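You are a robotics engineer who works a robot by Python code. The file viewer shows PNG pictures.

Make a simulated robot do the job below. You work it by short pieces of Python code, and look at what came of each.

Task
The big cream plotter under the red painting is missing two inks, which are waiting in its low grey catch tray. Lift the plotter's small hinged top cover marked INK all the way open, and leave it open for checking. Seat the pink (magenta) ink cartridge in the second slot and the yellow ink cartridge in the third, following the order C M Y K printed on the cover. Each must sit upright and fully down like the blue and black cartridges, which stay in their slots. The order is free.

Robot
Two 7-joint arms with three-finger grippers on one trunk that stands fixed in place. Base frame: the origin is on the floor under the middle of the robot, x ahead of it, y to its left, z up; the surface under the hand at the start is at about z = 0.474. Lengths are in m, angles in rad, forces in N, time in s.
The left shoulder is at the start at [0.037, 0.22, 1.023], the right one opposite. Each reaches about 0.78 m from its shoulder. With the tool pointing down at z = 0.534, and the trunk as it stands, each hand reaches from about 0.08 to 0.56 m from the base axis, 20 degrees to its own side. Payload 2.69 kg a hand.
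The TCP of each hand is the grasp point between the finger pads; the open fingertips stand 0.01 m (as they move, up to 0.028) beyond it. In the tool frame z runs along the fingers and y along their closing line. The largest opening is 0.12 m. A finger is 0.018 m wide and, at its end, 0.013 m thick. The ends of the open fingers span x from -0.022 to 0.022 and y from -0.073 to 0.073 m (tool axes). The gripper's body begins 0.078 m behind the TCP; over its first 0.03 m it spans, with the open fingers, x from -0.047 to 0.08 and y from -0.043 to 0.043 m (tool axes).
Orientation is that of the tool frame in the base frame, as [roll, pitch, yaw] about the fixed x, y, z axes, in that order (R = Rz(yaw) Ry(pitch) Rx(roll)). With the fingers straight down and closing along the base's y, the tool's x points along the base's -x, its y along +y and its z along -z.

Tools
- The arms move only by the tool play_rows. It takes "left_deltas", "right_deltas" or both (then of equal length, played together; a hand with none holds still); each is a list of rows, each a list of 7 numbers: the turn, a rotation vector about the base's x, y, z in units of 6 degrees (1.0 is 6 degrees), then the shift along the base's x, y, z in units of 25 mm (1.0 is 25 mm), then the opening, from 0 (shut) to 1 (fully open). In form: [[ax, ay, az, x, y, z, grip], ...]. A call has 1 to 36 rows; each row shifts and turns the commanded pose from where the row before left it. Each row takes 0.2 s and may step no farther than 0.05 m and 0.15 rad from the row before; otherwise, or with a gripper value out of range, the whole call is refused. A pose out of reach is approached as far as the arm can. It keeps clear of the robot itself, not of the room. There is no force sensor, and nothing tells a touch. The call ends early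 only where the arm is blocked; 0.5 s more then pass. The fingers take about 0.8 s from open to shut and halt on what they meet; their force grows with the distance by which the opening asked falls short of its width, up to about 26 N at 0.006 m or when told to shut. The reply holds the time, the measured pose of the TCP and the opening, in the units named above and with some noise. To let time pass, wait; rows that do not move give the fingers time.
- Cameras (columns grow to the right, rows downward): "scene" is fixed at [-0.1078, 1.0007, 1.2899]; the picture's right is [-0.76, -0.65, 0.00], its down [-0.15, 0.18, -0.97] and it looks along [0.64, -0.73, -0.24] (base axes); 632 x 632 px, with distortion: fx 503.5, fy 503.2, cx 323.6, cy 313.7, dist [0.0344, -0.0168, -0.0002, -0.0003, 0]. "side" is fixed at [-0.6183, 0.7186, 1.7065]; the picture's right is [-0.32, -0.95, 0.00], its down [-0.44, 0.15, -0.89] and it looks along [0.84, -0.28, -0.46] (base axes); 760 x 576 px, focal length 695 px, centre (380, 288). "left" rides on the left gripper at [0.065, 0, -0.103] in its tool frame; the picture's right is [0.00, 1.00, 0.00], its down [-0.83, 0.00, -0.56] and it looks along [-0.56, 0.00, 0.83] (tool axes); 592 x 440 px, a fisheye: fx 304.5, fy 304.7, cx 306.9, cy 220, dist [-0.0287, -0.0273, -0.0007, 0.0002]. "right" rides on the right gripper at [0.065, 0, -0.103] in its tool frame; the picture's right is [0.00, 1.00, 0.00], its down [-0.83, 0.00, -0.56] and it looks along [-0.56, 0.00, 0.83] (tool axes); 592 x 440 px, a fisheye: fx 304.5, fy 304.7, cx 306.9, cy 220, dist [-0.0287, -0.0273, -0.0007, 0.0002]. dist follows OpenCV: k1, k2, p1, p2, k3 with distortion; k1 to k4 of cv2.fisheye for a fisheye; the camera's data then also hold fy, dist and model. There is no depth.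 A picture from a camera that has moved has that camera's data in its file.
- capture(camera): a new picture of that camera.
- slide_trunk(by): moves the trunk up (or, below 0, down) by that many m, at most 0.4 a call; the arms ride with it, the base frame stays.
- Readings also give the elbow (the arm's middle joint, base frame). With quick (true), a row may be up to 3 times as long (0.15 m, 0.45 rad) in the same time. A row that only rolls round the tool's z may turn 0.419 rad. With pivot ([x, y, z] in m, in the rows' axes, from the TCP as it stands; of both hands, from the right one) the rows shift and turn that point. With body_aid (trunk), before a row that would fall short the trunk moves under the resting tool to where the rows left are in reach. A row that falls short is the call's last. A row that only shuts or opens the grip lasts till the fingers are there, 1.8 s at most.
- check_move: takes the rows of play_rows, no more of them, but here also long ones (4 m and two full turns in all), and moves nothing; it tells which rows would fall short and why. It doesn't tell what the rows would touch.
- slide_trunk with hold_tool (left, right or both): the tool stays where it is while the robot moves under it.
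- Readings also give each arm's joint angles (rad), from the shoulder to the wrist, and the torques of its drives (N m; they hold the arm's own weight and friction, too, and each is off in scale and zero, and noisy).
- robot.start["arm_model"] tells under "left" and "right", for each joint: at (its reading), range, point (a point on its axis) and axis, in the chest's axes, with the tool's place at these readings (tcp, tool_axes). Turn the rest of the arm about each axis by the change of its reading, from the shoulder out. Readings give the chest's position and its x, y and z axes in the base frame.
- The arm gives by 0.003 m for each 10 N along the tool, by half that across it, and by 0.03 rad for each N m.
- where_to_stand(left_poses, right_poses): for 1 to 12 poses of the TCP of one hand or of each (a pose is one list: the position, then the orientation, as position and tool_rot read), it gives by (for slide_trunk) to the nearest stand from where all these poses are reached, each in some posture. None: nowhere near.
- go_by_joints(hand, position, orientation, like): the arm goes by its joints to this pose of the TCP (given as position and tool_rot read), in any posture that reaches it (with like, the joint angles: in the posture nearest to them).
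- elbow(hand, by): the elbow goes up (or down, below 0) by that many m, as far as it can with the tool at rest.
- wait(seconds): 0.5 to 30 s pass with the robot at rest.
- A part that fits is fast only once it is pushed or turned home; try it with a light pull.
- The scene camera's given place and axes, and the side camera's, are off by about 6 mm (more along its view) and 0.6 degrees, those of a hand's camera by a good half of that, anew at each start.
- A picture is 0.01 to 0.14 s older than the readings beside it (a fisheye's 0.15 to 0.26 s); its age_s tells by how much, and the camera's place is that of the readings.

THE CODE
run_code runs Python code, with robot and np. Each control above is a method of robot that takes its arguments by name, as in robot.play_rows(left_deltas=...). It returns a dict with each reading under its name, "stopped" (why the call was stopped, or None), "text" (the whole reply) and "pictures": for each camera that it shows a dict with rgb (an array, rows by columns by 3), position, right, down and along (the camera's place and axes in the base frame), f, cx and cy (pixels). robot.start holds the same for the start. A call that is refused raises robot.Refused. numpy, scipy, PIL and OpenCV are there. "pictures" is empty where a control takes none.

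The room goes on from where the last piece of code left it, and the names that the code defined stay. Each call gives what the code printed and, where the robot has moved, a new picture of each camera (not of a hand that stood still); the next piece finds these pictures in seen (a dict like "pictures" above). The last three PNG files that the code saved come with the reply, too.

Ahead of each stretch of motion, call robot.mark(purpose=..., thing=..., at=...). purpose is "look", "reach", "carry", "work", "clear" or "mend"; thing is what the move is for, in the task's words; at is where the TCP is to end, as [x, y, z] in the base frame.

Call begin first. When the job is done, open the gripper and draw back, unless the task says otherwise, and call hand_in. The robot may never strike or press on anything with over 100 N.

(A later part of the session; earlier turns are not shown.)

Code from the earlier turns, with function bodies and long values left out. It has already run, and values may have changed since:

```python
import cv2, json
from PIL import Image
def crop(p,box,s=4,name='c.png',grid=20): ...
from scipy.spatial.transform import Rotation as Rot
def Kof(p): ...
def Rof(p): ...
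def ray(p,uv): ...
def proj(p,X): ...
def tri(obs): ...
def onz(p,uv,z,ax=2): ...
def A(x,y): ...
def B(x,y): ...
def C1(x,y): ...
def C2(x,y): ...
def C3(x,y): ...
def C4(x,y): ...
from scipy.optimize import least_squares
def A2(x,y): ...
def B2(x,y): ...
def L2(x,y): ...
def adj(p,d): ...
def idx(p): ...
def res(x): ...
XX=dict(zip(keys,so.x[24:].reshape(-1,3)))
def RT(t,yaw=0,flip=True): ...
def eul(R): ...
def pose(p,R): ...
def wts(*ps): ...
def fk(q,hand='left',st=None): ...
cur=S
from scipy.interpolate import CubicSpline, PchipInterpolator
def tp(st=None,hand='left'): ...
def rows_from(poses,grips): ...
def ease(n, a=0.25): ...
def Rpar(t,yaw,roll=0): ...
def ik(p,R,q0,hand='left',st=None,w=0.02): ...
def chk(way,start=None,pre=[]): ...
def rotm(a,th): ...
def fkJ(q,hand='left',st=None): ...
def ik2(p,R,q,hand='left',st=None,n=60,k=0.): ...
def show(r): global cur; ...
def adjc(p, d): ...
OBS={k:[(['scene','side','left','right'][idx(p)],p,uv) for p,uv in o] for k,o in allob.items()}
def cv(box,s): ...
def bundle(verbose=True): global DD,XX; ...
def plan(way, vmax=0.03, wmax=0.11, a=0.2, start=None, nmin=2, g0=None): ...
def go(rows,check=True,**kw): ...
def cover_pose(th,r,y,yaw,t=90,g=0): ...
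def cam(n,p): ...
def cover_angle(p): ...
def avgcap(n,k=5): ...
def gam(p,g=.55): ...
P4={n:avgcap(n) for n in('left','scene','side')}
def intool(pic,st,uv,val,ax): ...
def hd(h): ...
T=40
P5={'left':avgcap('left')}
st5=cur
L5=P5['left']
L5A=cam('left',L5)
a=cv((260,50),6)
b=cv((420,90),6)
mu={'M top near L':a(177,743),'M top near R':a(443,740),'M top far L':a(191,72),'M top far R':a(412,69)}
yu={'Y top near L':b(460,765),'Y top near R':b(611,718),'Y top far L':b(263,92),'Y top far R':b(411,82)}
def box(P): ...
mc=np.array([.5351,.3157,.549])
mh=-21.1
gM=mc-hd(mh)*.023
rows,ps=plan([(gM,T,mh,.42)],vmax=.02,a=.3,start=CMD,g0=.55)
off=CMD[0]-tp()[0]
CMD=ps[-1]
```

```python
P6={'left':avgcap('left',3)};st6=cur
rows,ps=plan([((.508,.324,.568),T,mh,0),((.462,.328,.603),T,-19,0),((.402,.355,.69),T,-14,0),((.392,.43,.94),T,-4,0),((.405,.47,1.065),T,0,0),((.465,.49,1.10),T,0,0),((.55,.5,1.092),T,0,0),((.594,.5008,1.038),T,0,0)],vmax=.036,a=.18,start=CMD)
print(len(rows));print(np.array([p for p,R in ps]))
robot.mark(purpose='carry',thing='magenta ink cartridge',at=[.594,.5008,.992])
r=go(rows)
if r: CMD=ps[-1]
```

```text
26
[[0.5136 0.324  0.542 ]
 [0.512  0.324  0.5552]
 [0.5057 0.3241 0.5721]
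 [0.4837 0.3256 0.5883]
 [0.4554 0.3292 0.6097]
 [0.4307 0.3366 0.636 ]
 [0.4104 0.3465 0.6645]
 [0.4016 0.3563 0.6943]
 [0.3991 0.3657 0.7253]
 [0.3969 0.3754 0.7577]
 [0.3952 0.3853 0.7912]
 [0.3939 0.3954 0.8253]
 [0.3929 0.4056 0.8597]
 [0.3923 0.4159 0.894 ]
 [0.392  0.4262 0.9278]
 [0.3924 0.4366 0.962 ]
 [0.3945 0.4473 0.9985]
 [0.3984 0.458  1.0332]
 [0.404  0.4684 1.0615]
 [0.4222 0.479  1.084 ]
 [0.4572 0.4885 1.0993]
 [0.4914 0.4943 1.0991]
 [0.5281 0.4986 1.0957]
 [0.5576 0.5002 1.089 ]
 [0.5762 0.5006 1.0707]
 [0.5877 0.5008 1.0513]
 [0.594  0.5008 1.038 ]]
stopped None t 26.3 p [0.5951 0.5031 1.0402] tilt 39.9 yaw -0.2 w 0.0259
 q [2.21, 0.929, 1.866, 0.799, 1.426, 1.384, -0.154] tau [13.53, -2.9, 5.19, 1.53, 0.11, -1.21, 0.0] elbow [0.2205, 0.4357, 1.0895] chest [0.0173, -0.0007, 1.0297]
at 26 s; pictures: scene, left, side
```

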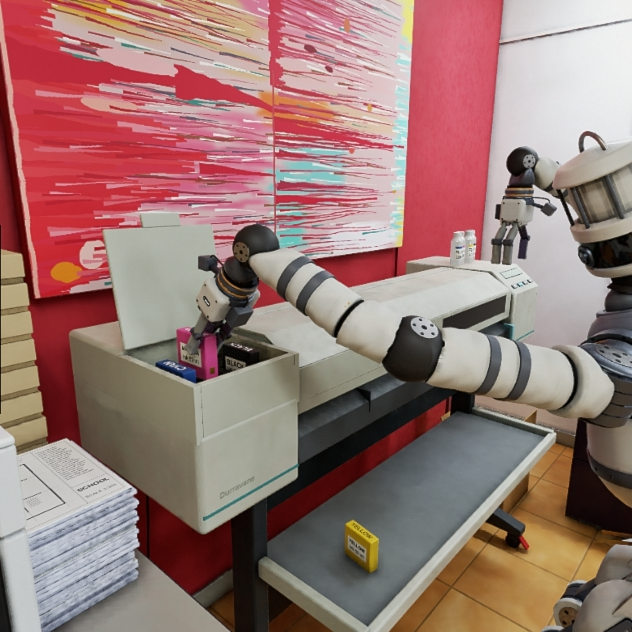

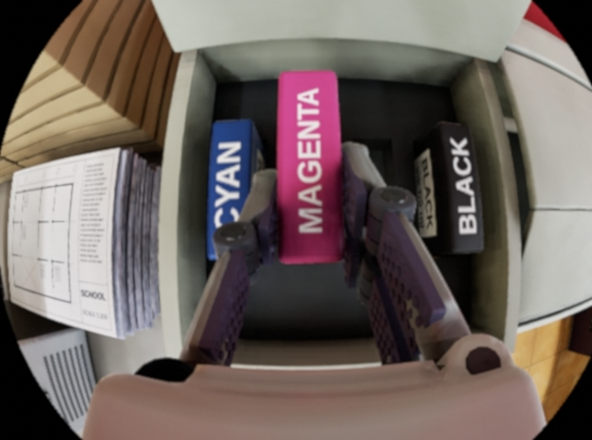

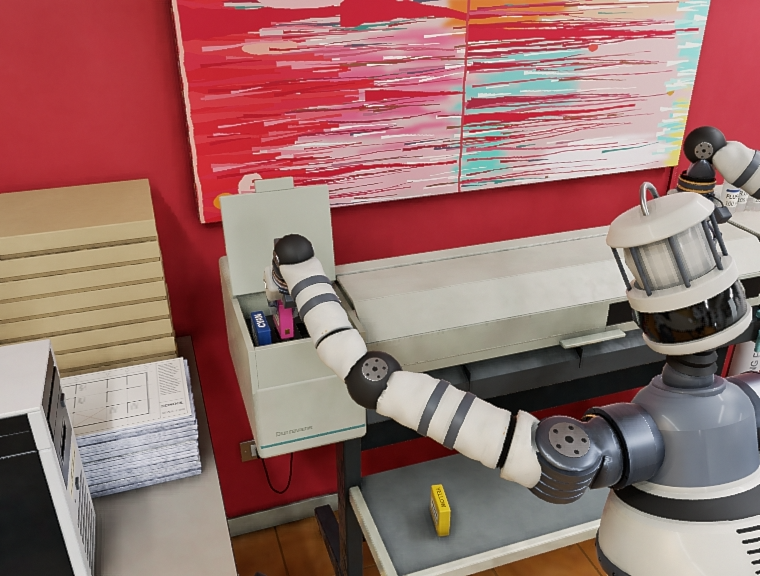

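```python
P7={n:avgcap(n) for n in('left','scene','side')};st7=cur
crop(gam(P7['left']),(195,55,495,285),4,'a.png',10)
def overlay(pic,name,boxes,box,s,fn,g=.55):
    c=cam(name,pic);crop(gam(pic,g),box,s,fn,0);im=np.array(Image.open(fn))
    for P,col in boxes:
        P=np.array(P)
        for i in range(len(P)):
            seg=np.linspace(P[i],P[(i+1)%len(P)],12);uv=(proj(c,seg)-box[:2]+.5)*s
            cv2.polylines(im,[np.round(uv*16).astype(np.int32)],False,col,1,cv2.LINE_AA,4)
    Image.fromarray(im).save(fn)
def rect(c,l,w,h=0):
    d=hd(h);n=hd(h+90);c=np.array(c);return [c+d*l/2+n*w/2,c+d*l/2-n*w/2,c-d*l/2-n*w/2,c-d*l/2+n*w/2]
SX=.6175;SY=[.5485,.501,.4535,.406]
bx=[(rect((SX,y,.9505),.0915,.0298),(0,255,0)) for y in SY]+[(rect((SX,y,.997),.085,.026),(255,255,0)) for y in (SY[0],SY[3])]
pc=P7['left'];
overlay(pc,'left',bx,(195,55,495,285),4,'b.png')
overlay(P7['side'],'side',bx,(240,280,320,360),10,'c.png')
def tcp_from_cam(pic):
    Rc=Rof(pic);M=np.array([[0,1,0],[-.8305,0,-.557],[-.557,0,.8305]]).T;R=Rc@M.T
    return np.array(pic['position'])-R@np.array([.065,0,-.103]),R
for pic,st in((P5['left'],st5),(P6['left'],st6),(pc,st7)):
    p,R=tcp_from_cam(pic);print(p,tp(st)[0],np.degrees(Rot.from_matrix(R@tp(st)[1].T).as_rotvec()))
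```

```text
[0.4665 0.3441 0.6046] [0.4656 0.3436 0.6041] [ 0.1797 -0.074  -0.1105]
[0.5133 0.326  0.5455] [0.5125 0.3258 0.5439] [ 0.0341 -0.0539 -0.1638]
[0.5944 0.5049 1.0423] [0.5951 0.5031 1.0402] [ 0.2855 -0.0911 -0.2147]
at 26 s; pictures: a.png, b.png, c.png
```

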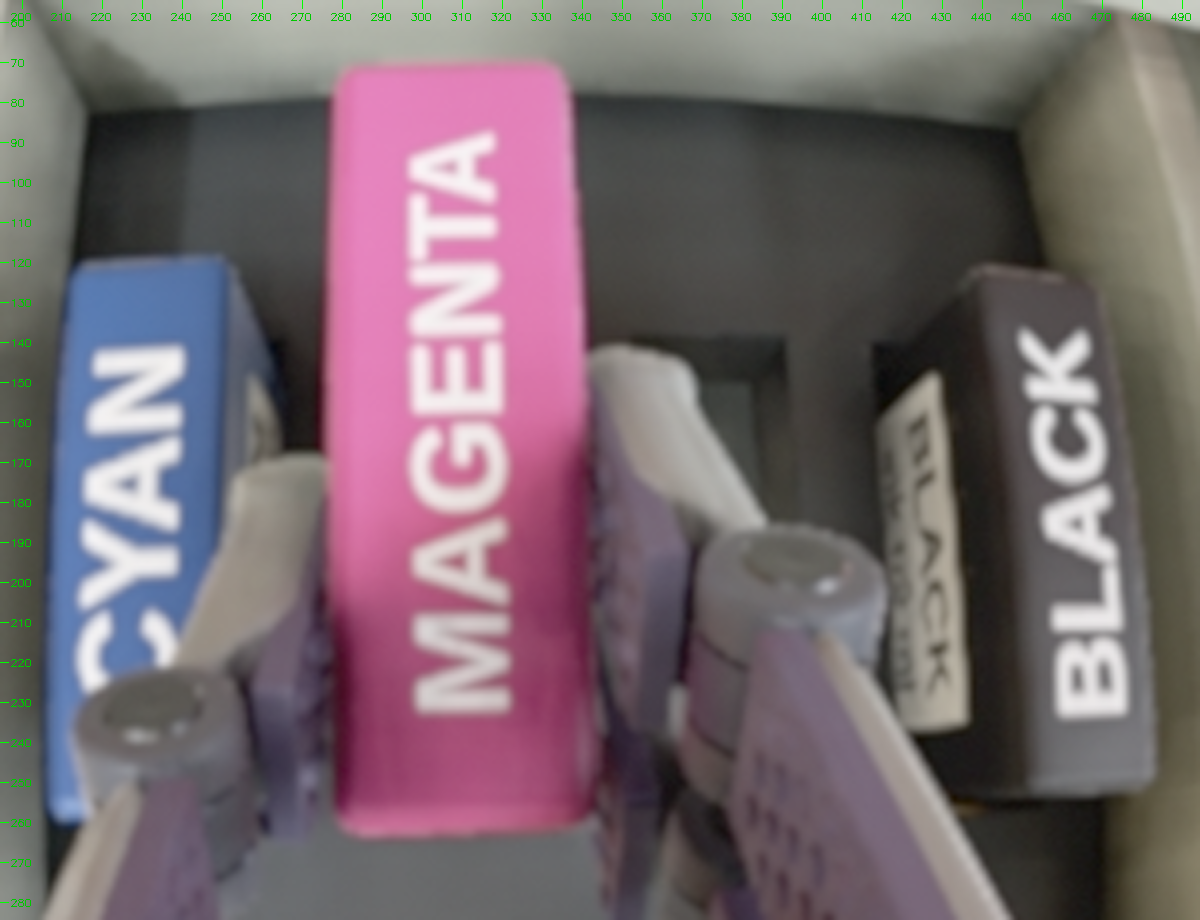

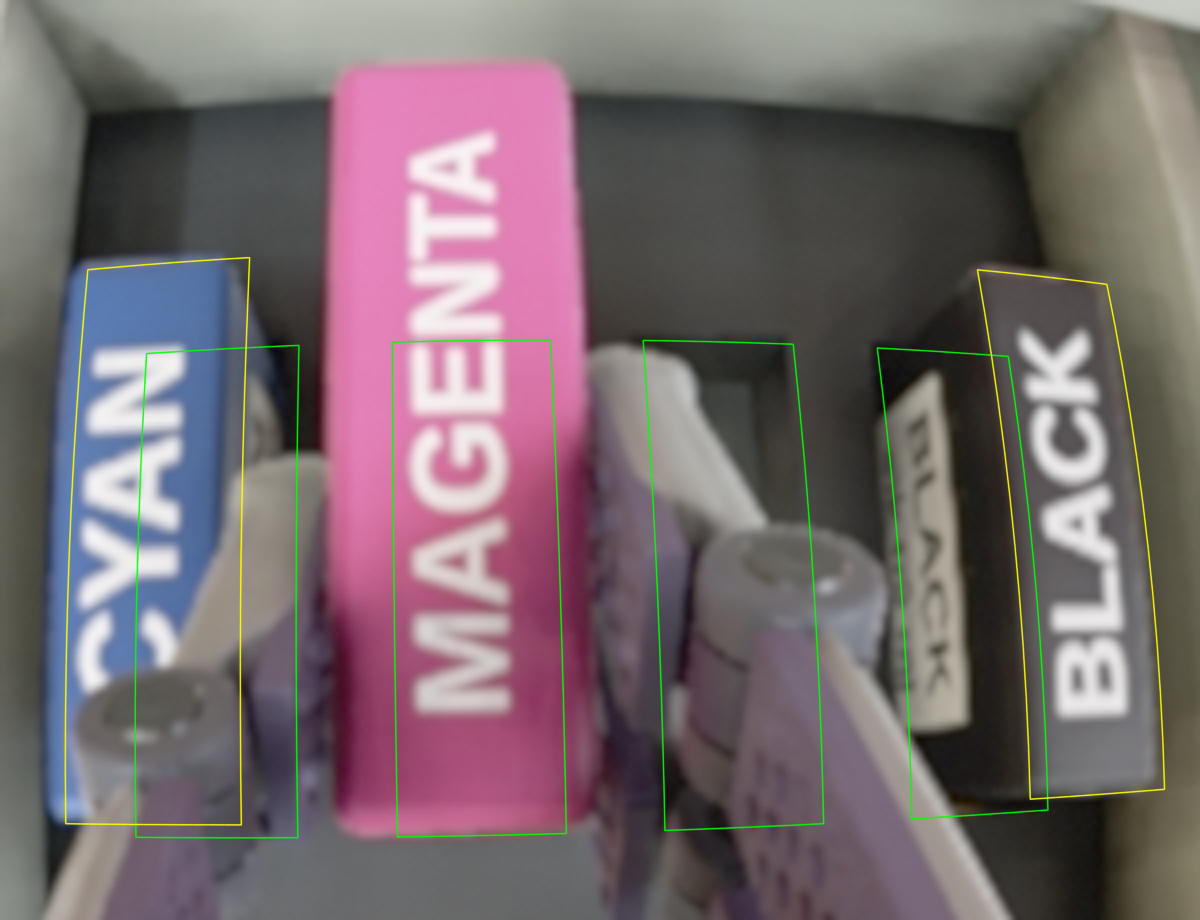

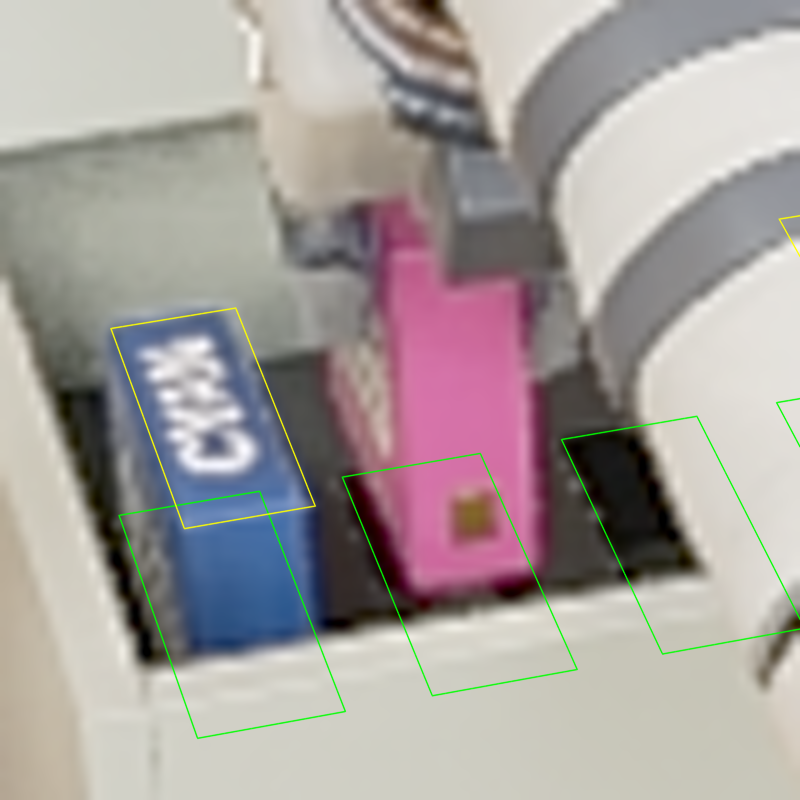

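```python
L4A=cam('left',P4['left']);l=cv((170,130),5)
W={'s3fr':onz(L4A,l(808,231),.9505),'s3fl':onz(L4A,l(654,231),.9505),'s4fl':onz(L4A,l(904,231),.9505),'s1fr':onz(L4A,l(318,241),.9505),
's2fl':onz(L4A,l(411,237),.9505),'s2fr':onz(L4A,l(560,232),.9505),'s2nl':onz(L4A,l(389,712),.9505),'s2nr':onz(L4A,l(556,712),.9505),'s3nl':onz(L4A,l(660,712),.9505),'s3nr':onz(L4A,l(829,710),.9505),
'Bl':onz(L4A,l(1026,560),.997),'Br':onz(L4A,l(1117,557),.997),'Kl':onz(L4A,l(995,178),.997),'Kr':onz(L4A,l(1079,174),.997),'Nl':onz(L4A,l(115,221),.997),'Nr':onz(L4A,l(199,217),.997),
'Knl':onz(L4A,l(1000,627),.997),'Cfr':onz(L4A,l(245,140),.997)}
for k in W: print(k,W[k])
S2=np.mean([W[k] for k in W if k[:2]=='s2'],0);S3=np.mean([W[k] for k in W if k[:2]=='s3'],0);print(S2,S3)
def pnp(pic,obs):
    c0=cam('left',pic)
    def f(d):
        c=adjc(c0,d);return np.r_[np.concatenate([(proj(c,W[k])[0]-uv)/.5 for k,uv in obs.items()]),d[:3]/.002,d[3:]/.004]
    s=least_squares(f,np.zeros(6));print('pnp',s.x,(s.fun[:-6]*.5).round(1));return adjc(c0,s.x)
a=cv((195,55),4)
c7=pnp(P7['left'],{'s3fr':a(786,338),'s4fl':a(872,343),'s1fr':a(287,340),'Bl':a(1058,718),'Br':a(1128,716),'Kl':a(1018,331),'Kr':a(1088,328),'Nl':a(94,346),'Nr':a(186,345),'Cfr':a(232,255)})
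# held cartridge: its top face in the camera's axes, from the picture taken as it stood on the tray
c6=cam('left',P6['left']);mu2=[a(334,828),a(598,824),a(336,64),a(567,61)]
top6=np.array([onz(c6,u,.549) for u in mu2]);print('tray',box(top6))
def carry(P,ca,cb): return (np.array(P)-ca['position'])@Rof(ca)@Rof(cb).T+cb['position']
top7=carry(top6,c6,c7);bot7=carry(top6-[0,0,.075],c6,c7)
print('top',box(top7),'\nbottom',box(bot7));print(bot7)
print('raw',box(carry(top6-[0,0,.075],c6,cam('left',P7['left']))))
```

```text
s3fr [0.6631 0.439  0.9505]
s3fl [0.6634 0.4686 0.9505]
s4fl [0.6631 0.4203 0.9505]
s1fr [0.6631 0.5347 0.9505]
s2fl [0.6633 0.5159 0.9505]
s2fr [0.6635 0.4867 0.9505]
s2nl [0.5713 0.5159 0.9505]
s2nr [0.5714 0.4862 0.9505]
s3nl [0.5713 0.4681 0.9505]
s3nr [0.5712 0.4386 0.9505]
Bl [0.5862 0.4126 0.997 ]
Br [0.5863 0.3983 0.997 ]
Kl [0.6501 0.412  0.997 ]
Kr [0.6511 0.3975 0.997 ]
Nl [0.6457 0.5586 0.997 ]
Nr [0.6456 0.5432 0.997 ]
Knl [0.5761 0.4172 0.997 ]
Cfr [0.6599 0.5368 0.997 ]
[0.6174 0.5012 0.9505] [0.6172 0.4536 0.9505]
pnp [ 0.0006 -0.0003 -0.0002 -0.0047  0.0028 -0.0006] [-0.3  0.7  0.5  0.4 -0.1  0.5 -0.7  0.6  0.3  0.2 -0.3 -1.5  0.1 -0.4 -0.6  0.5  0.6 -0.7  0.6 -0.1]
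tray (array([0.5359, 0.3169, 0.549 ]), np.float64(-20.839518009484497), np.float64(0.08648935871174948), np.float64(0.02644917392596184))
top (array([0.6185, 0.5035, 1.0457]), np.float64(-0.05930491596674467), np.float64(0.08648935871174943), np.float64(0.026449173925961886)) 
bottom (array([0.618 , 0.5034, 0.9707]), np.float64(-0.05930491596676299), np.float64(0.08648935871174954), np.float64(0.02644917392596186))
[[0.5748 0.5164 0.971 ]
 [0.5747 0.4905 0.9711]
 [0.6612 0.5168 0.9704]
 [0.6612 0.4899 0.9705]]
raw (array([0.6186, 0.5045, 0.9707]), np.float64(-0.07374093280086942), np.float64(0.08648935871174947), np.float64(0.026449173925961907))
at 26 s; pictures: none, as the robot has not moved
```

```python
def rel(d,n=3,g=0,rot=(0,0,0),a=.3):
    global CMD
    s=np.diff(ease(n,a));rows=[[float(v) for v in list(np.array(rot)*u/6)+list(np.array(d)*u/.025)+[g]] for u in s]
    return rows
def play(rows,check=True):
    global CMD
    r=go(rows,check)
    if r:
        p,R=CMD
        for w in rows: p=p+np.array(w[3:6])*.025;R=Rot.from_rotvec(np.array(w[:3])*np.radians(6)).as_matrix()@R
        CMD=(p,R);print('cmd',p,'err',tp()[0]-p)
    return r
robot.mark(purpose='carry',thing='magenta ink cartridge',at=[.5935,.4995,.992])
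r=play(rel((-.0006,-.0020,-.016),3))
P8={'left':avgcap('left')};st8=cur
crop(gam(P8['left']),(195,55,495,285),4,'a.png',10)
print(box(carry(top6-[0,0,.075],c6,cam('left',P8['left']))))
```

```text
stopped None t 27.3 p [0.5937 0.5015 1.0236] tilt 39.8 yaw -0.1 w 0.0259
 q [2.162, 0.972, 1.861, 0.883, 1.435, 1.349, -0.112] tau [14.46, -2.6, 5.82, 0.93, 0.21, -1.07, -0.1] elbow [0.2144, 0.4425, 1.075] chest [0.0174, -0.0006, 1.0297]
cmd [0.5934 0.4988 1.022 ] err [0.0003 0.0027 0.0016]
(array([0.6184, 0.501 , 0.9533]), np.float64(0.001445950201489861), np.float64(0.08648935871174947), np.float64(0.026449173925961855))
at 27 s; pictures: scene, left, side, a.png
```

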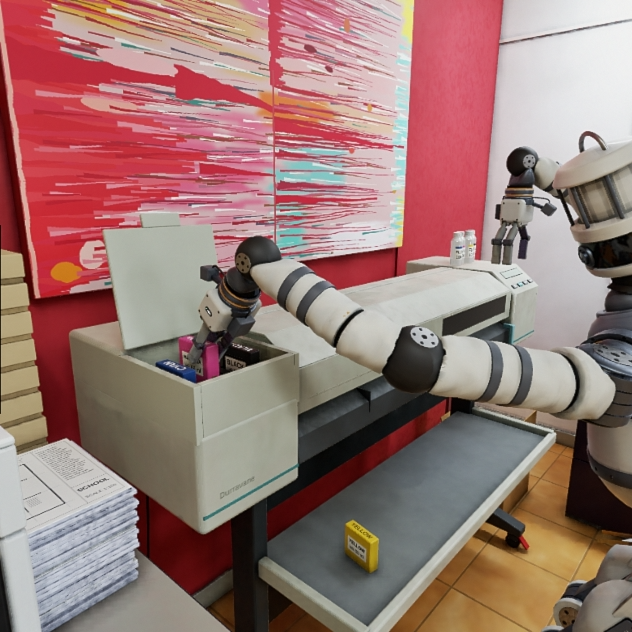

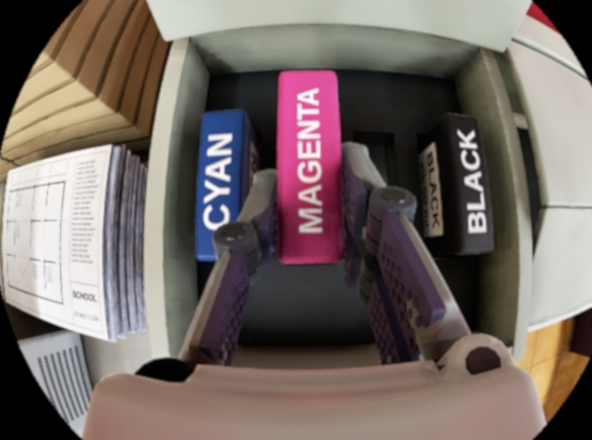

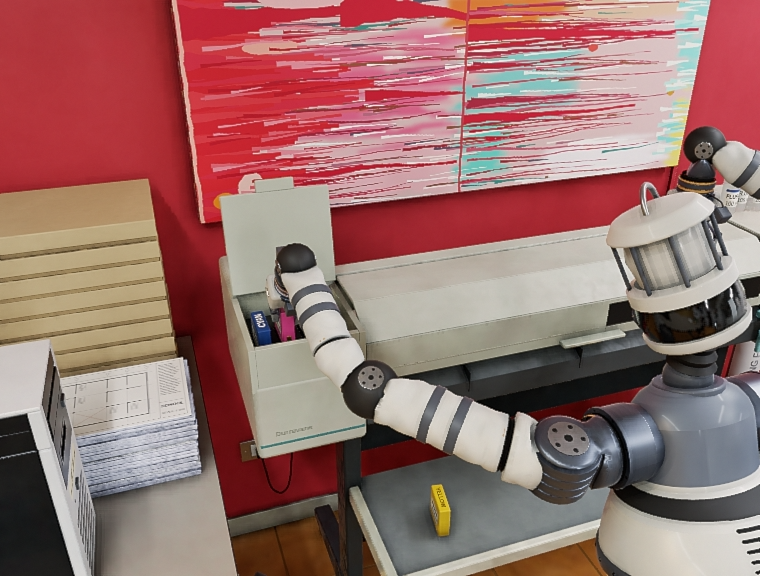

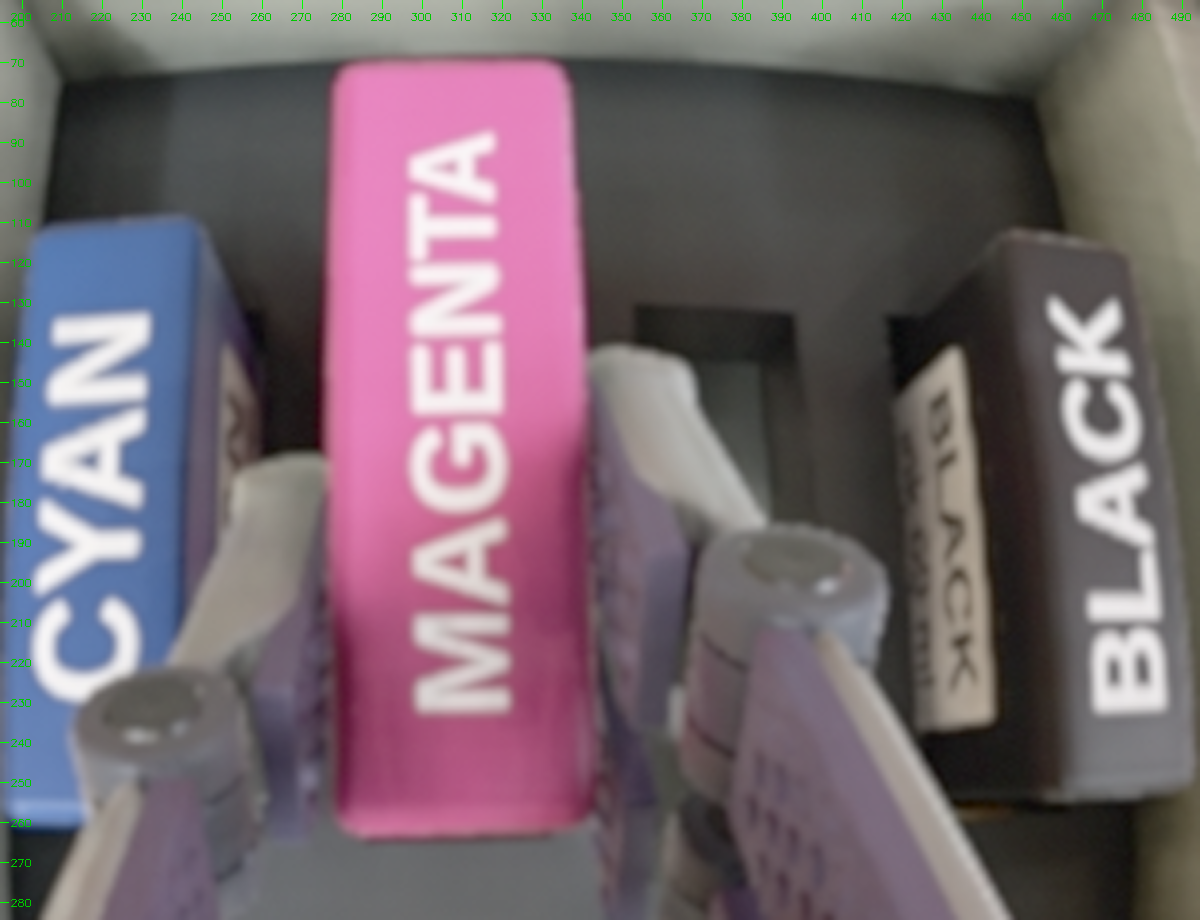

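```python
c8=pnp(P8['left'],{'s3fr':a(795,313),'s3fl':a(636,305),'s4fl':a(886,315),'s1fr':a(264,310),'Bl':a(1093,714),'Br':a(1168,711),'Kl':a(1046,298),'Kr':a(1122,297),'Nl':a(52,314),'Nr':a(151,311),'Cfr':a(200,216)})
print('top',box(carry(top6,c6,c8)),'\nbottom',box(carry(top6-[0,0,.075],c6,c8)))
```

```text
pnp [-0.0009 -0.0013 -0.0025 -0.0056  0.0026  0.0018] [-0.  -0.  -0.   0.4  0.7  0.7  0.   1.  -0.5  0.7  0.1  0.4 -0.1 -1.5 -0.5 -0.5 -0.7  0.3  0.4 -0.8  0.7 -0.4]
top (array([0.619 , 0.5017, 1.0307]), np.float64(-0.11969620775037987), np.float64(0.08648935871174951), np.float64(0.026449173925961796)) 
bottom (array([0.6183, 0.5014, 0.9557]), np.float64(-0.11969620775037987), np.float64(0.08648935871174951), np.float64(0.026449173925961796))
at 27 s; pictures: none, as the robot has not moved
```

```python
r=play(rel((-.0007,0,-.035),6,a=.35))
P9={'left':avgcap('left',3)};st9=cur
crop(gam(P9['left']),(150,40,540,290),3,'a.png',10)
```

```text
stopped None t 29.0 p [0.5936 0.5001 0.9898] tilt 40.2 yaw -0.3 w 0.0259
 q [2.079, 1.044, 1.848, 1.007, 1.452, 1.267, -0.058] tau [10.73, -3.06, 4.55, 1.02, 0.52, -0.19, -0.01] elbow [0.2024, 0.4575, 1.0567] chest [0.0169, -0.0007, 1.0299]
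cmd [0.5927 0.4988 0.987 ] err [0.0009 0.0013 0.0028]
at 29 s; pictures: scene, left, side, a.png
```

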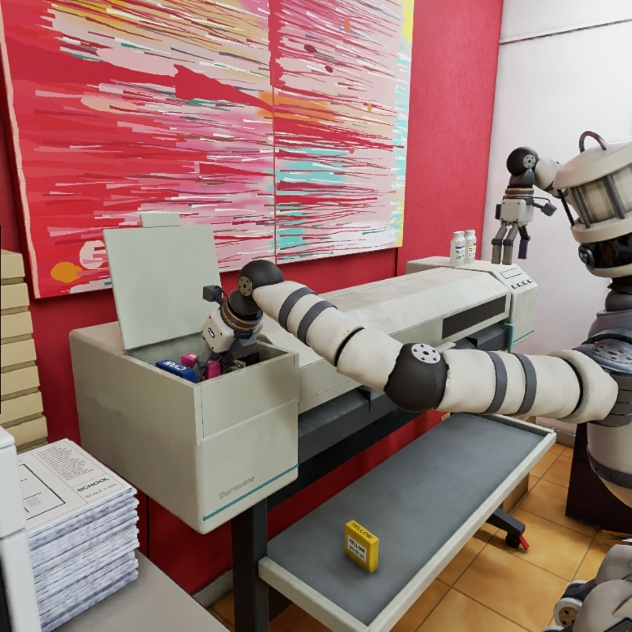

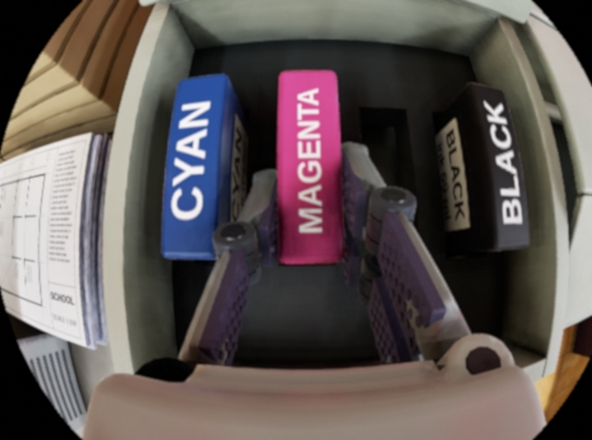

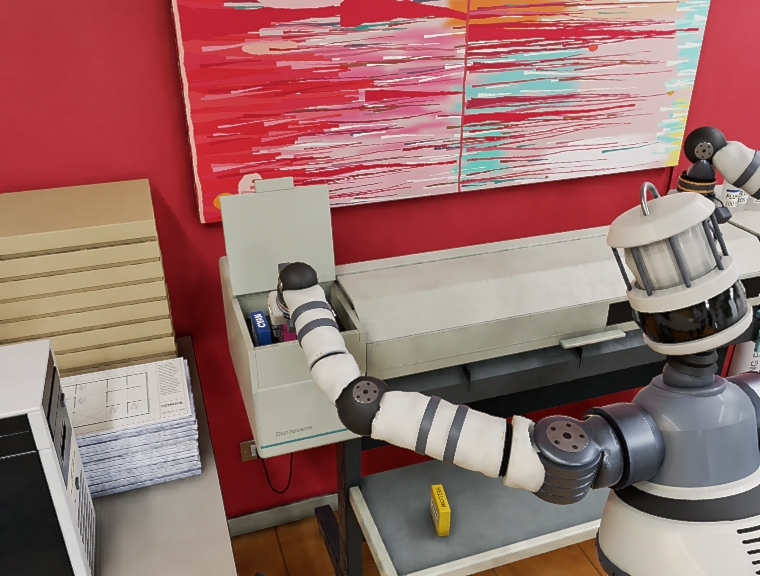

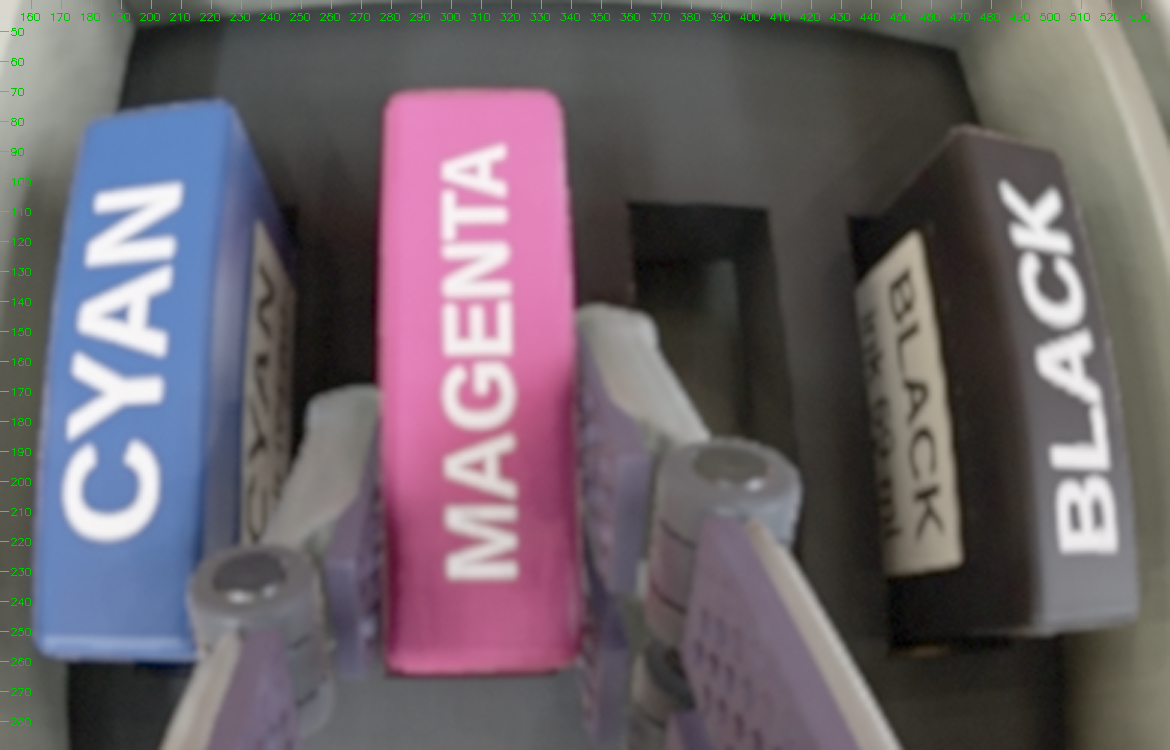

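```python
a9=cv((150,40),3)
c9=pnp(P9['left'],{'s3fr':a9(768,208),'s3fl':a9(627,201),'s4fl':a9(846,215),'s1fr':a9(298,205),'Bl':a9(1061,554),'Br':a9(1118,551),'Kl':a9(999,181),'Kr':a9(1059,184),'Nl':a9(94,194),'Nr':a9(183,181),'Cfr':a9(228,97)})
print('top',box(carry(top6,c6,c9)),carry(top6,c6,c9),'\nbottom',box(carry(top6-[0,0,.075],c6,c9)))
for n,us in {'cyan':[(37,657),(195,660),(87,120),(228,97)],'mag':[(387,672),(580,668),(386,89),(559,89)],'black':[(1040,635),(1138,620),(955,124),(1056,150)]}.items():
    print(n,box([onz(c9,a9(*u),.997) for u in us]))
```

```text
pnp [-0.0006 -0.0015  0.0021 -0.0059  0.003   0.0059] [-0.1  0.1  0.4 -0.2  0.8  0.1 -0.1  1.4 -1.   0.7  0.6  0.6 -0.7 -1.6 -0.6 -0.1 -1.  -0.9  0.  -0.5  1.5  0.5]
top (array([0.6179, 0.4999, 0.9932]), np.float64(-0.3989354356626771), np.float64(0.08648935871174954), np.float64(0.026449173925961873)) [[0.5747 0.5132 0.9933]
 [0.5745 0.4872 0.9934]
 [0.6612 0.5131 0.9931]
 [0.661  0.4862 0.9931]] 
bottom (array([0.6176, 0.4997, 0.9182]), np.float64(-0.39893543566269546), np.float64(0.08648935871174954), np.float64(0.026449173925961817))
cyan (array([0.6179, 0.5499, 0.997 ]), np.float64(-0.36999527358875994), np.float64(0.0843622628809597), np.float64(0.02404469756319043))
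mag (array([0.6165, 0.5001, 0.997 ]), np.float64(-0.3765232044028247), np.float64(0.08493921235913922), np.float64(0.025299262909286097))
black (array([0.617 , 0.4063, 0.997 ]), np.float64(0.5174549156795816), np.float64(0.08422017139711394), np.float64(0.02286688506166369))
at 29 s; pictures: none, as the robot has not moved
```

```python
def plan2(p0,o0,g0,way,vmax=.04,wmax=.135,a=.15,R0=None):
    # way: (p,(tilt,yaw,roll),grip)
    V=np.array([np.r_[p0,o0,g0]]+[np.r_[w[0],w[1],w[2]] for w in way],float)
    f=PchipInterpolator(np.r_[0,np.cumsum([max(np.linalg.norm(d[:3])/vmax,np.radians(np.linalg.norm([d[3],d[4]-d[5]]))/wmax,1e-3) for d in np.diff(V,axis=0)])],V)
    u=np.linspace(0,f.x[-1],400);U=f(u);Rs=[Rpar(*v[3:6]) for v in U]
    c=np.r_[0,np.cumsum([max(np.linalg.norm(U[i+1,:3]-U[i,:3])/vmax,Rot.from_matrix(Rs[i+1]@Rs[i].T).magnitude()/wmax,1e-6) for i in range(399)])]
    n=2
    while np.diff(ease(n,a)).max()*c[-1]>1.0:n+=1
    Vs=f(np.interp(ease(n,a)*c[-1],c,u));poses=[(v[:3],Rpar(*v[3:6])) for v in Vs]
    if R0 is not None: poses[0]=(poses[0][0],R0)
    return rows_from(poses,[float(np.clip(v[6],0,1)) for v in Vs[1:]]),poses
yc=np.array([.4639,.2015,.549]);yh=-10.3;T1=8
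gY=np.array([yc[0],yc[1],.538]);preY=gY-Rpar(T1,yh,180)[:,2]*.075
gr=.034/.12
rowsR,psR=plan2(CMD[0],(T,0,0),gr,[(CMD[0]+[-.022,0,.05],(T,0,0),gr),((.50,.475,1.075),(37,-1,18),.4),((.415,.41,1.03),(30,-3,50),.5),((.40,.31,.84),(18,-7,115),.55),((.435,.22,.66),(10,-10,168),.55),(preY,(T1,yh,180),.55)],vmax=.042,wmax=.142,a=.1,R0=CMD[1])
print(len(rowsR))
q=np.array(cur['left_joint angles'])
for p,R in psR:
    q,e=ik2(p,R,q,k=.1,n=20);P=fkJ(q)[0];print(p.round(3),'cam',(p+R@[.085,0,-.1]).round(3),'wrist',P[5].round(3),q.round(2))
sY=np.array([.412,.215,.538]);h2=-40
way=[(preY,T1,yh,180),(gY,T1,yh,180),((.445,.205,.55),T1,yh+50,180),((.425,.21,.55),T1,yh+100,180),(sY,T1,h2+180,180),(sY-hd(h2)*.022+[0,0,.004],T,h2,0),((.385,.3,.7),T,-25,0),((.392,.4,.94),T,-4,0),((.45,.45,1.1),T,0,0),((.594,.453,1.03),T,0,0)]
_=chk(way,start=CMD,pre=psR[3:-1:3])
print(robot.check_move(left_deltas=rowsR)['text'])
```

```text
27
[0.593 0.499 0.987] cam [0.594 0.499 1.118] wrist [0.451 0.499 1.156] [ 2.13  1.05  1.74  1.01  1.5   1.23 -0.05]
[0.587 0.499 1.004] cam [0.588 0.499 1.136] wrist [0.446 0.499 1.173] [ 2.2   1.05  1.68  1.    1.53  1.26 -0.05]
[0.573 0.499 1.034] cam [0.574 0.499 1.165] wrist [0.431 0.499 1.203] [ 2.3   1.06  1.65  1.02  1.54  1.32 -0.04]
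[0.543 0.493 1.059] cam [0.545 0.485 1.19 ] wrist [0.403 0.493 1.23 ] [ 2.39  1.12  1.64  1.13  1.54  1.42 -0.08]
[0.517 0.483 1.072] cam [0.521 0.464 1.202] wrist [0.381 0.484 1.245] [ 2.44  1.16  1.64  1.24  1.55  1.5  -0.16]
[0.493 0.471 1.075] cam [0.497 0.442 1.202] wrist [0.361 0.474 1.252] [ 2.47  1.21  1.65  1.35  1.55  1.56 -0.23]
[0.467 0.457 1.069] cam [0.47  0.417 1.194] wrist [0.341 0.46  1.249] [ 2.48  1.28  1.67  1.49  1.57  1.62 -0.29]
[0.443 0.441 1.058] cam [0.444 0.392 1.18 ] wrist [0.322 0.445 1.242] [ 2.47  1.34  1.69  1.63  1.59  1.66 -0.35]
[0.424 0.424 1.044] cam [0.423 0.367 1.162] wrist [0.309 0.43  1.232] [ 2.46  1.38  1.7   1.75  1.61  1.68 -0.41]
[0.415 0.41  1.03 ] cam [0.409 0.345 1.144] wrist [0.305 0.416 1.221] [ 2.43  1.4   1.7   1.83  1.63  1.68 -0.49]
[0.412 0.397 1.014] cam [0.4   0.326 1.124] wrist [0.307 0.403 1.208] [ 2.41  1.4   1.69  1.88  1.63  1.67 -0.57]
[0.409 0.385 0.996] cam [0.39  0.309 1.102] wrist [0.309 0.392 1.193] [ 2.38  1.41  1.67  1.94  1.63  1.64 -0.67]
[0.406 0.373 0.976] cam [0.38  0.294 1.077] wrist [0.311 0.381 1.174] [ 2.35  1.41  1.64  1.99  1.62  1.61 -0.76]
[0.404 0.362 0.953] cam [0.37  0.281 1.051] wrist [0.314 0.37  1.154] [ 2.32  1.42  1.61  2.04  1.61  1.57 -0.85]
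[0.403 0.351 0.93 ] cam [0.36  0.27  1.023] wrist [0.318 0.359 1.133] [ 2.28  1.41  1.58  2.08  1.58  1.53 -0.95]
[0.401 0.34  0.905] cam [0.35  0.261 0.996] wrist [0.321 0.349 1.11 ] [ 2.24  1.4   1.54  2.11  1.55  1.48 -1.04]
[0.401 0.329 0.88 ] cam [0.34  0.253 0.968] wrist [0.325 0.338 1.087] [ 2.2   1.39  1.5   2.14  1.51  1.44 -1.14]
[0.4   0.318 0.856] cam [0.331 0.246 0.941] wrist [0.329 0.326 1.064] [ 2.16  1.36  1.45  2.16  1.47  1.39 -1.23]
[0.4   0.306 0.832] cam [0.324 0.239 0.915] wrist [0.334 0.314 1.042] [ 2.13  1.32  1.4   2.16  1.43  1.34 -1.32]
[0.402 0.293 0.808] cam [0.318 0.234 0.89 ] wrist [0.34  0.301 1.019] [ 2.09  1.27  1.36  2.16  1.39  1.3  -1.4 ]
[0.405 0.28  0.784] cam [0.315 0.23  0.865] wrist [0.348 0.288 0.996] [ 2.05  1.21  1.31  2.13  1.35  1.25 -1.49]
[0.41  0.267 0.759] cam [0.315 0.226 0.84 ] wrist [0.356 0.275 0.972] [ 2.02  1.14  1.26  2.1   1.31  1.2  -1.58]
[0.416 0.254 0.733] cam [0.317 0.223 0.814] wrist [0.366 0.261 0.948] [ 1.98  1.06  1.22  2.04  1.28  1.14 -1.68]
[0.422 0.241 0.707] cam [0.322 0.221 0.789] wrist [0.377 0.248 0.922] [ 1.95  0.98  1.17  1.97  1.26  1.09 -1.79]
[0.43  0.228 0.68 ] cam [0.328 0.22  0.762] wrist [0.389 0.235 0.896] [ 1.91  0.89  1.13  1.88  1.26  1.03 -1.91]
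[0.438 0.217 0.651] cam [0.338 0.22  0.736] wrist [0.402 0.223 0.868] [ 1.87  0.79  1.08  1.78  1.27  0.97 -2.04]
[0.448 0.208 0.626] cam [0.35  0.22  0.712] wrist [0.415 0.214 0.844] [ 1.84  0.7   1.05  1.66  1.3   0.91 -2.17]
[0.454 0.203 0.612] cam [0.357 0.221 0.699] wrist [0.423 0.209 0.83 ] [ 1.82  0.65  1.02  1.59  1.34  0.87 -2.25]
every row is in reach
every row is in reach
at 29 s; pictures: scene, side
```

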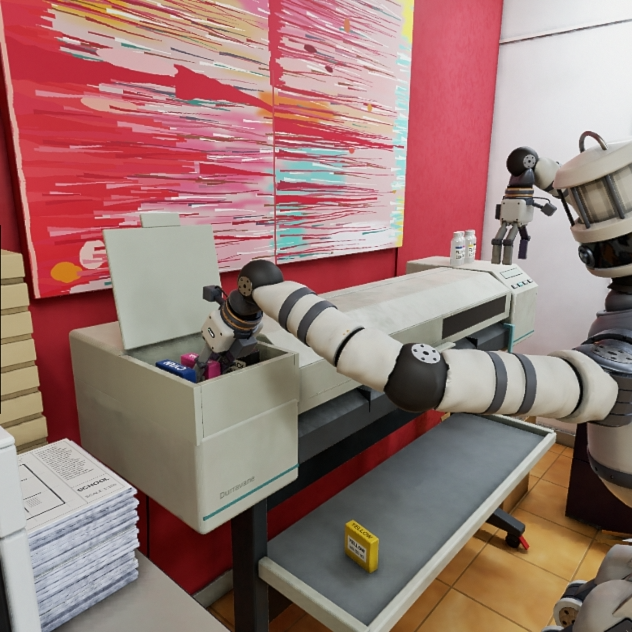

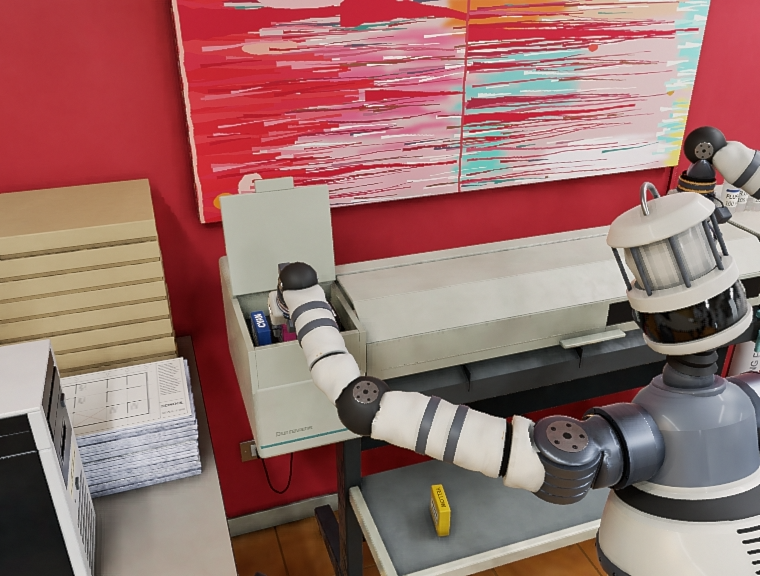

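```python
for i,w in enumerate(rowsR): w[6]=gr if i<3 else .55
robot.mark(purpose='clear',thing='magenta ink cartridge',at=[float(v) for v in CMD[0]])
r=play([[0,0,0,0,0,0,gr]],False)
if r['left_width']>.031:
    robot.mark(purpose='reach',thing='yellow ink cartridge',at=[float(v) for v in gY])
    r=play(rowsR)
```

```text
stopped None t 30.0 p [0.5942 0.5003 0.9887] tilt 40.0 yaw -0.2 w 0.0328
 q [2.077, 1.044, 1.848, 1.005, 1.452, 1.265, -0.059] tau [12.91, -2.13, 6.28, 1.19, 0.07, -1.06, 0.01] elbow [0.2024, 0.4575, 1.0567] chest [0.0172, -0.0007, 1.0297]
cmd [0.5927 0.4988 0.987 ] err [0.0015 0.0015 0.0017]
stopped None t 35.8 p [0.4512 0.2047 0.6128] tilt 7.8 yaw 169.7 w 0.0664
 q [1.602, 0.724, 1.356, 1.595, 1.199, 1.07, -2.323] tau [13.34, 0.97, 6.64, 0.65, -0.06, -0.11, -0.03] elbow [0.2594, 0.3935, 0.9455] chest [0.0172, -0.0007, 1.03]
cmd [0.4536 0.2034 0.6123] err [-0.0024  0.0013  0.0005]
at 36 s; pictures: scene, left, side
```

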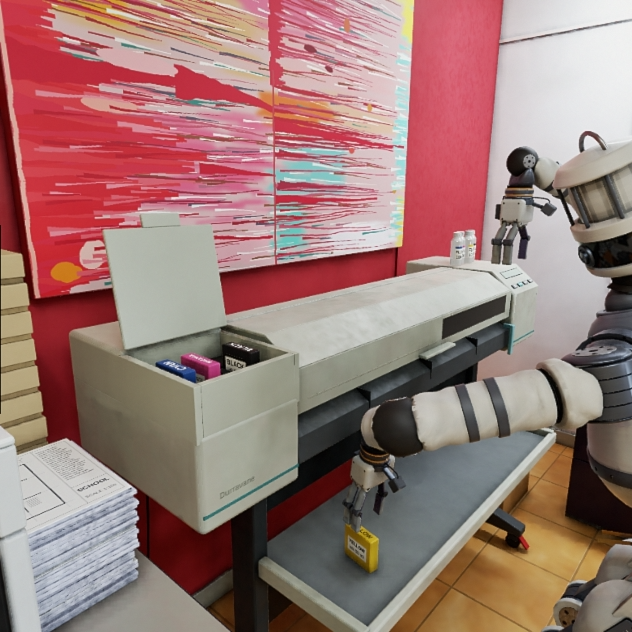

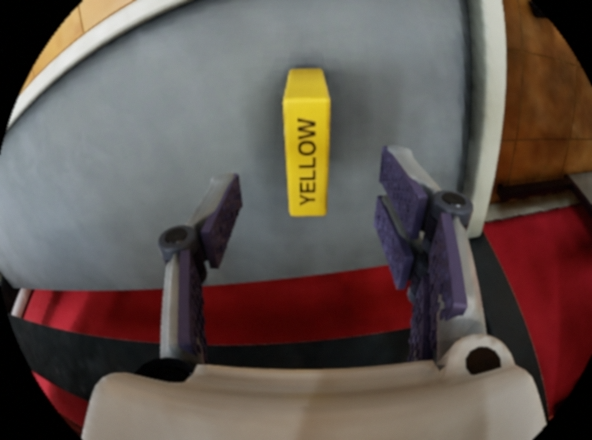

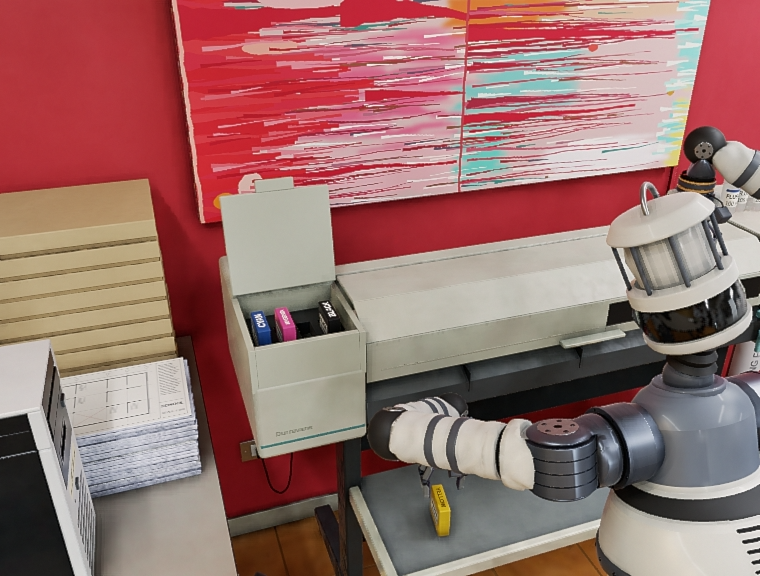

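```python
P10={n:avgcap(n,3) for n in('left','scene','side')};st10=cur
crop(P10['left'],(260,55,360,225),6,'a.png',10)
crop(gam(P10['scene']),(145,325,285,395),8,'b.png',10)
def topbox(pic,z,c=None,col='y',fn=None):
    pass
c10=cam('left',P10['left']);b=cv((260,55),6)
print('front rim inner',[onz(c10,uv,.474) for uv in[(10,135),(100,55),(190,2)]])
print('front rim top',[onz(c10,uv,.505) for uv in[(10,130),(100,50),(185,0)]])
```

```text
front rim inner [array([ 0.3525, -0.1766,  0.474 ]), array([0.3504, 0.0381, 0.474 ]), array([0.3445, 0.1358, 0.474 ])]
front rim top [array([ 0.35  , -0.1199,  0.505 ]), array([0.3494, 0.0633, 0.505 ]), array([0.3453, 0.1436, 0.505 ])]
at 36 s; pictures: a.png, b.png
```

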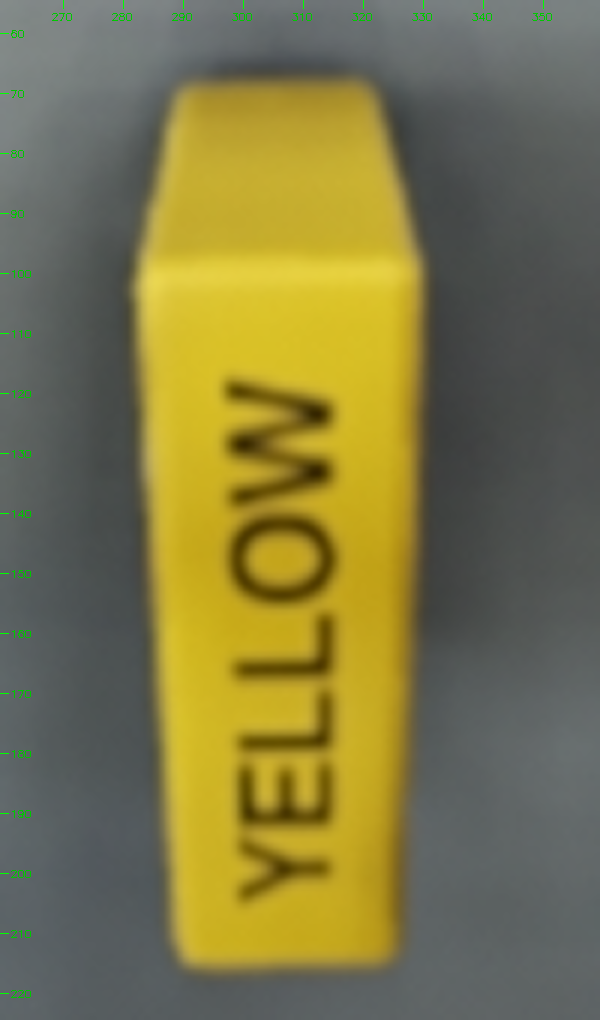

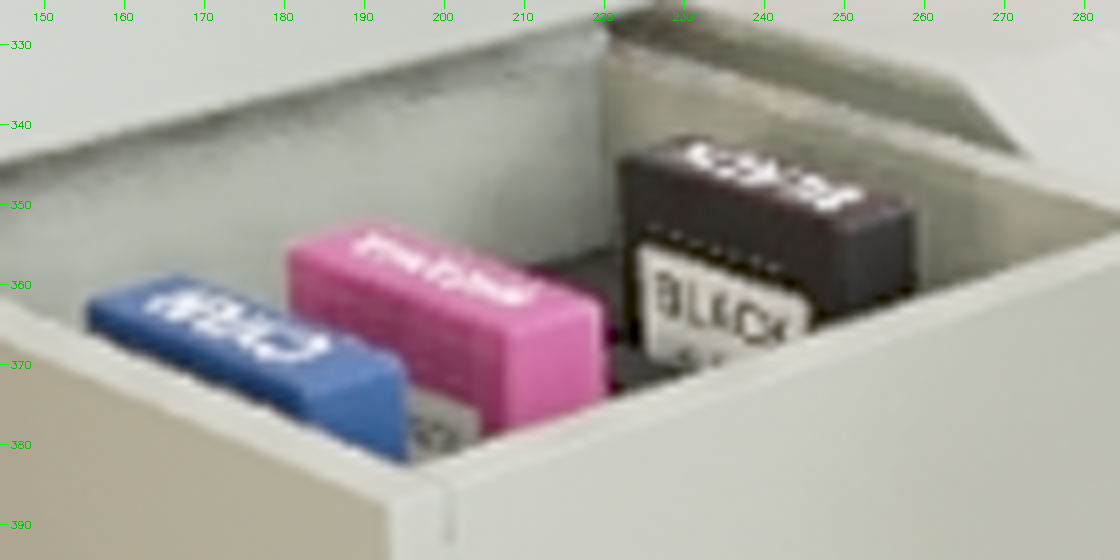

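```python
yt=[onz(c10,b(*u),.549) for u in[(176,968),(400,965),(134,268),(425,264)]]
ycm,yhm,_,_=box(yt);print(box(yt))
yh2=yhm-180 if yhm>0 else yhm+180
gY=np.array([ycm[0],ycm[1],.538])+np.array([.0015,-.001,0])
rows,ps=plan2(CMD[0],(T1,yh,180),.55,[(gY,(T1,yh2,180),.42)],vmax=.022,a=.3,R0=CMD[1])
for w in rows:w[6]=.45
print(len(rows),gY,yh2)
assert np.linalg.norm(gY[:2]-yc[:2])<.008 and abs(yh2-yh)<3
robot.mark(purpose='reach',thing='yellow ink cartridge',at=[float(v) for v in gY])
r=play(rows+[[0,0,0,0,0,0,0]])
```

```text
(array([0.4676, 0.2014, 0.549 ]), np.float64(169.56826019407413), np.float64(0.08355112970978237), np.float64(0.026124014181958564))
5 [0.4691 0.2004 0.538 ] -10.431739805925872
stopped None t 38.3 p [0.4696 0.2009 0.5407] tilt 7.7 yaw 169.7 w 0.0266
 q [1.478, 0.571, 1.318, 1.279, 1.216, 0.908, -2.431] tau [13.25, 1.35, 5.93, 0.08, -0.12, -0.2, -0.06] elbow [0.2688, 0.3525, 0.9074] chest [0.0172, -0.0007, 1.03]
cmd [0.4691 0.2004 0.538 ] err [0.0005 0.0005 0.0027]
at 38 s; pictures: scene, left, side
```

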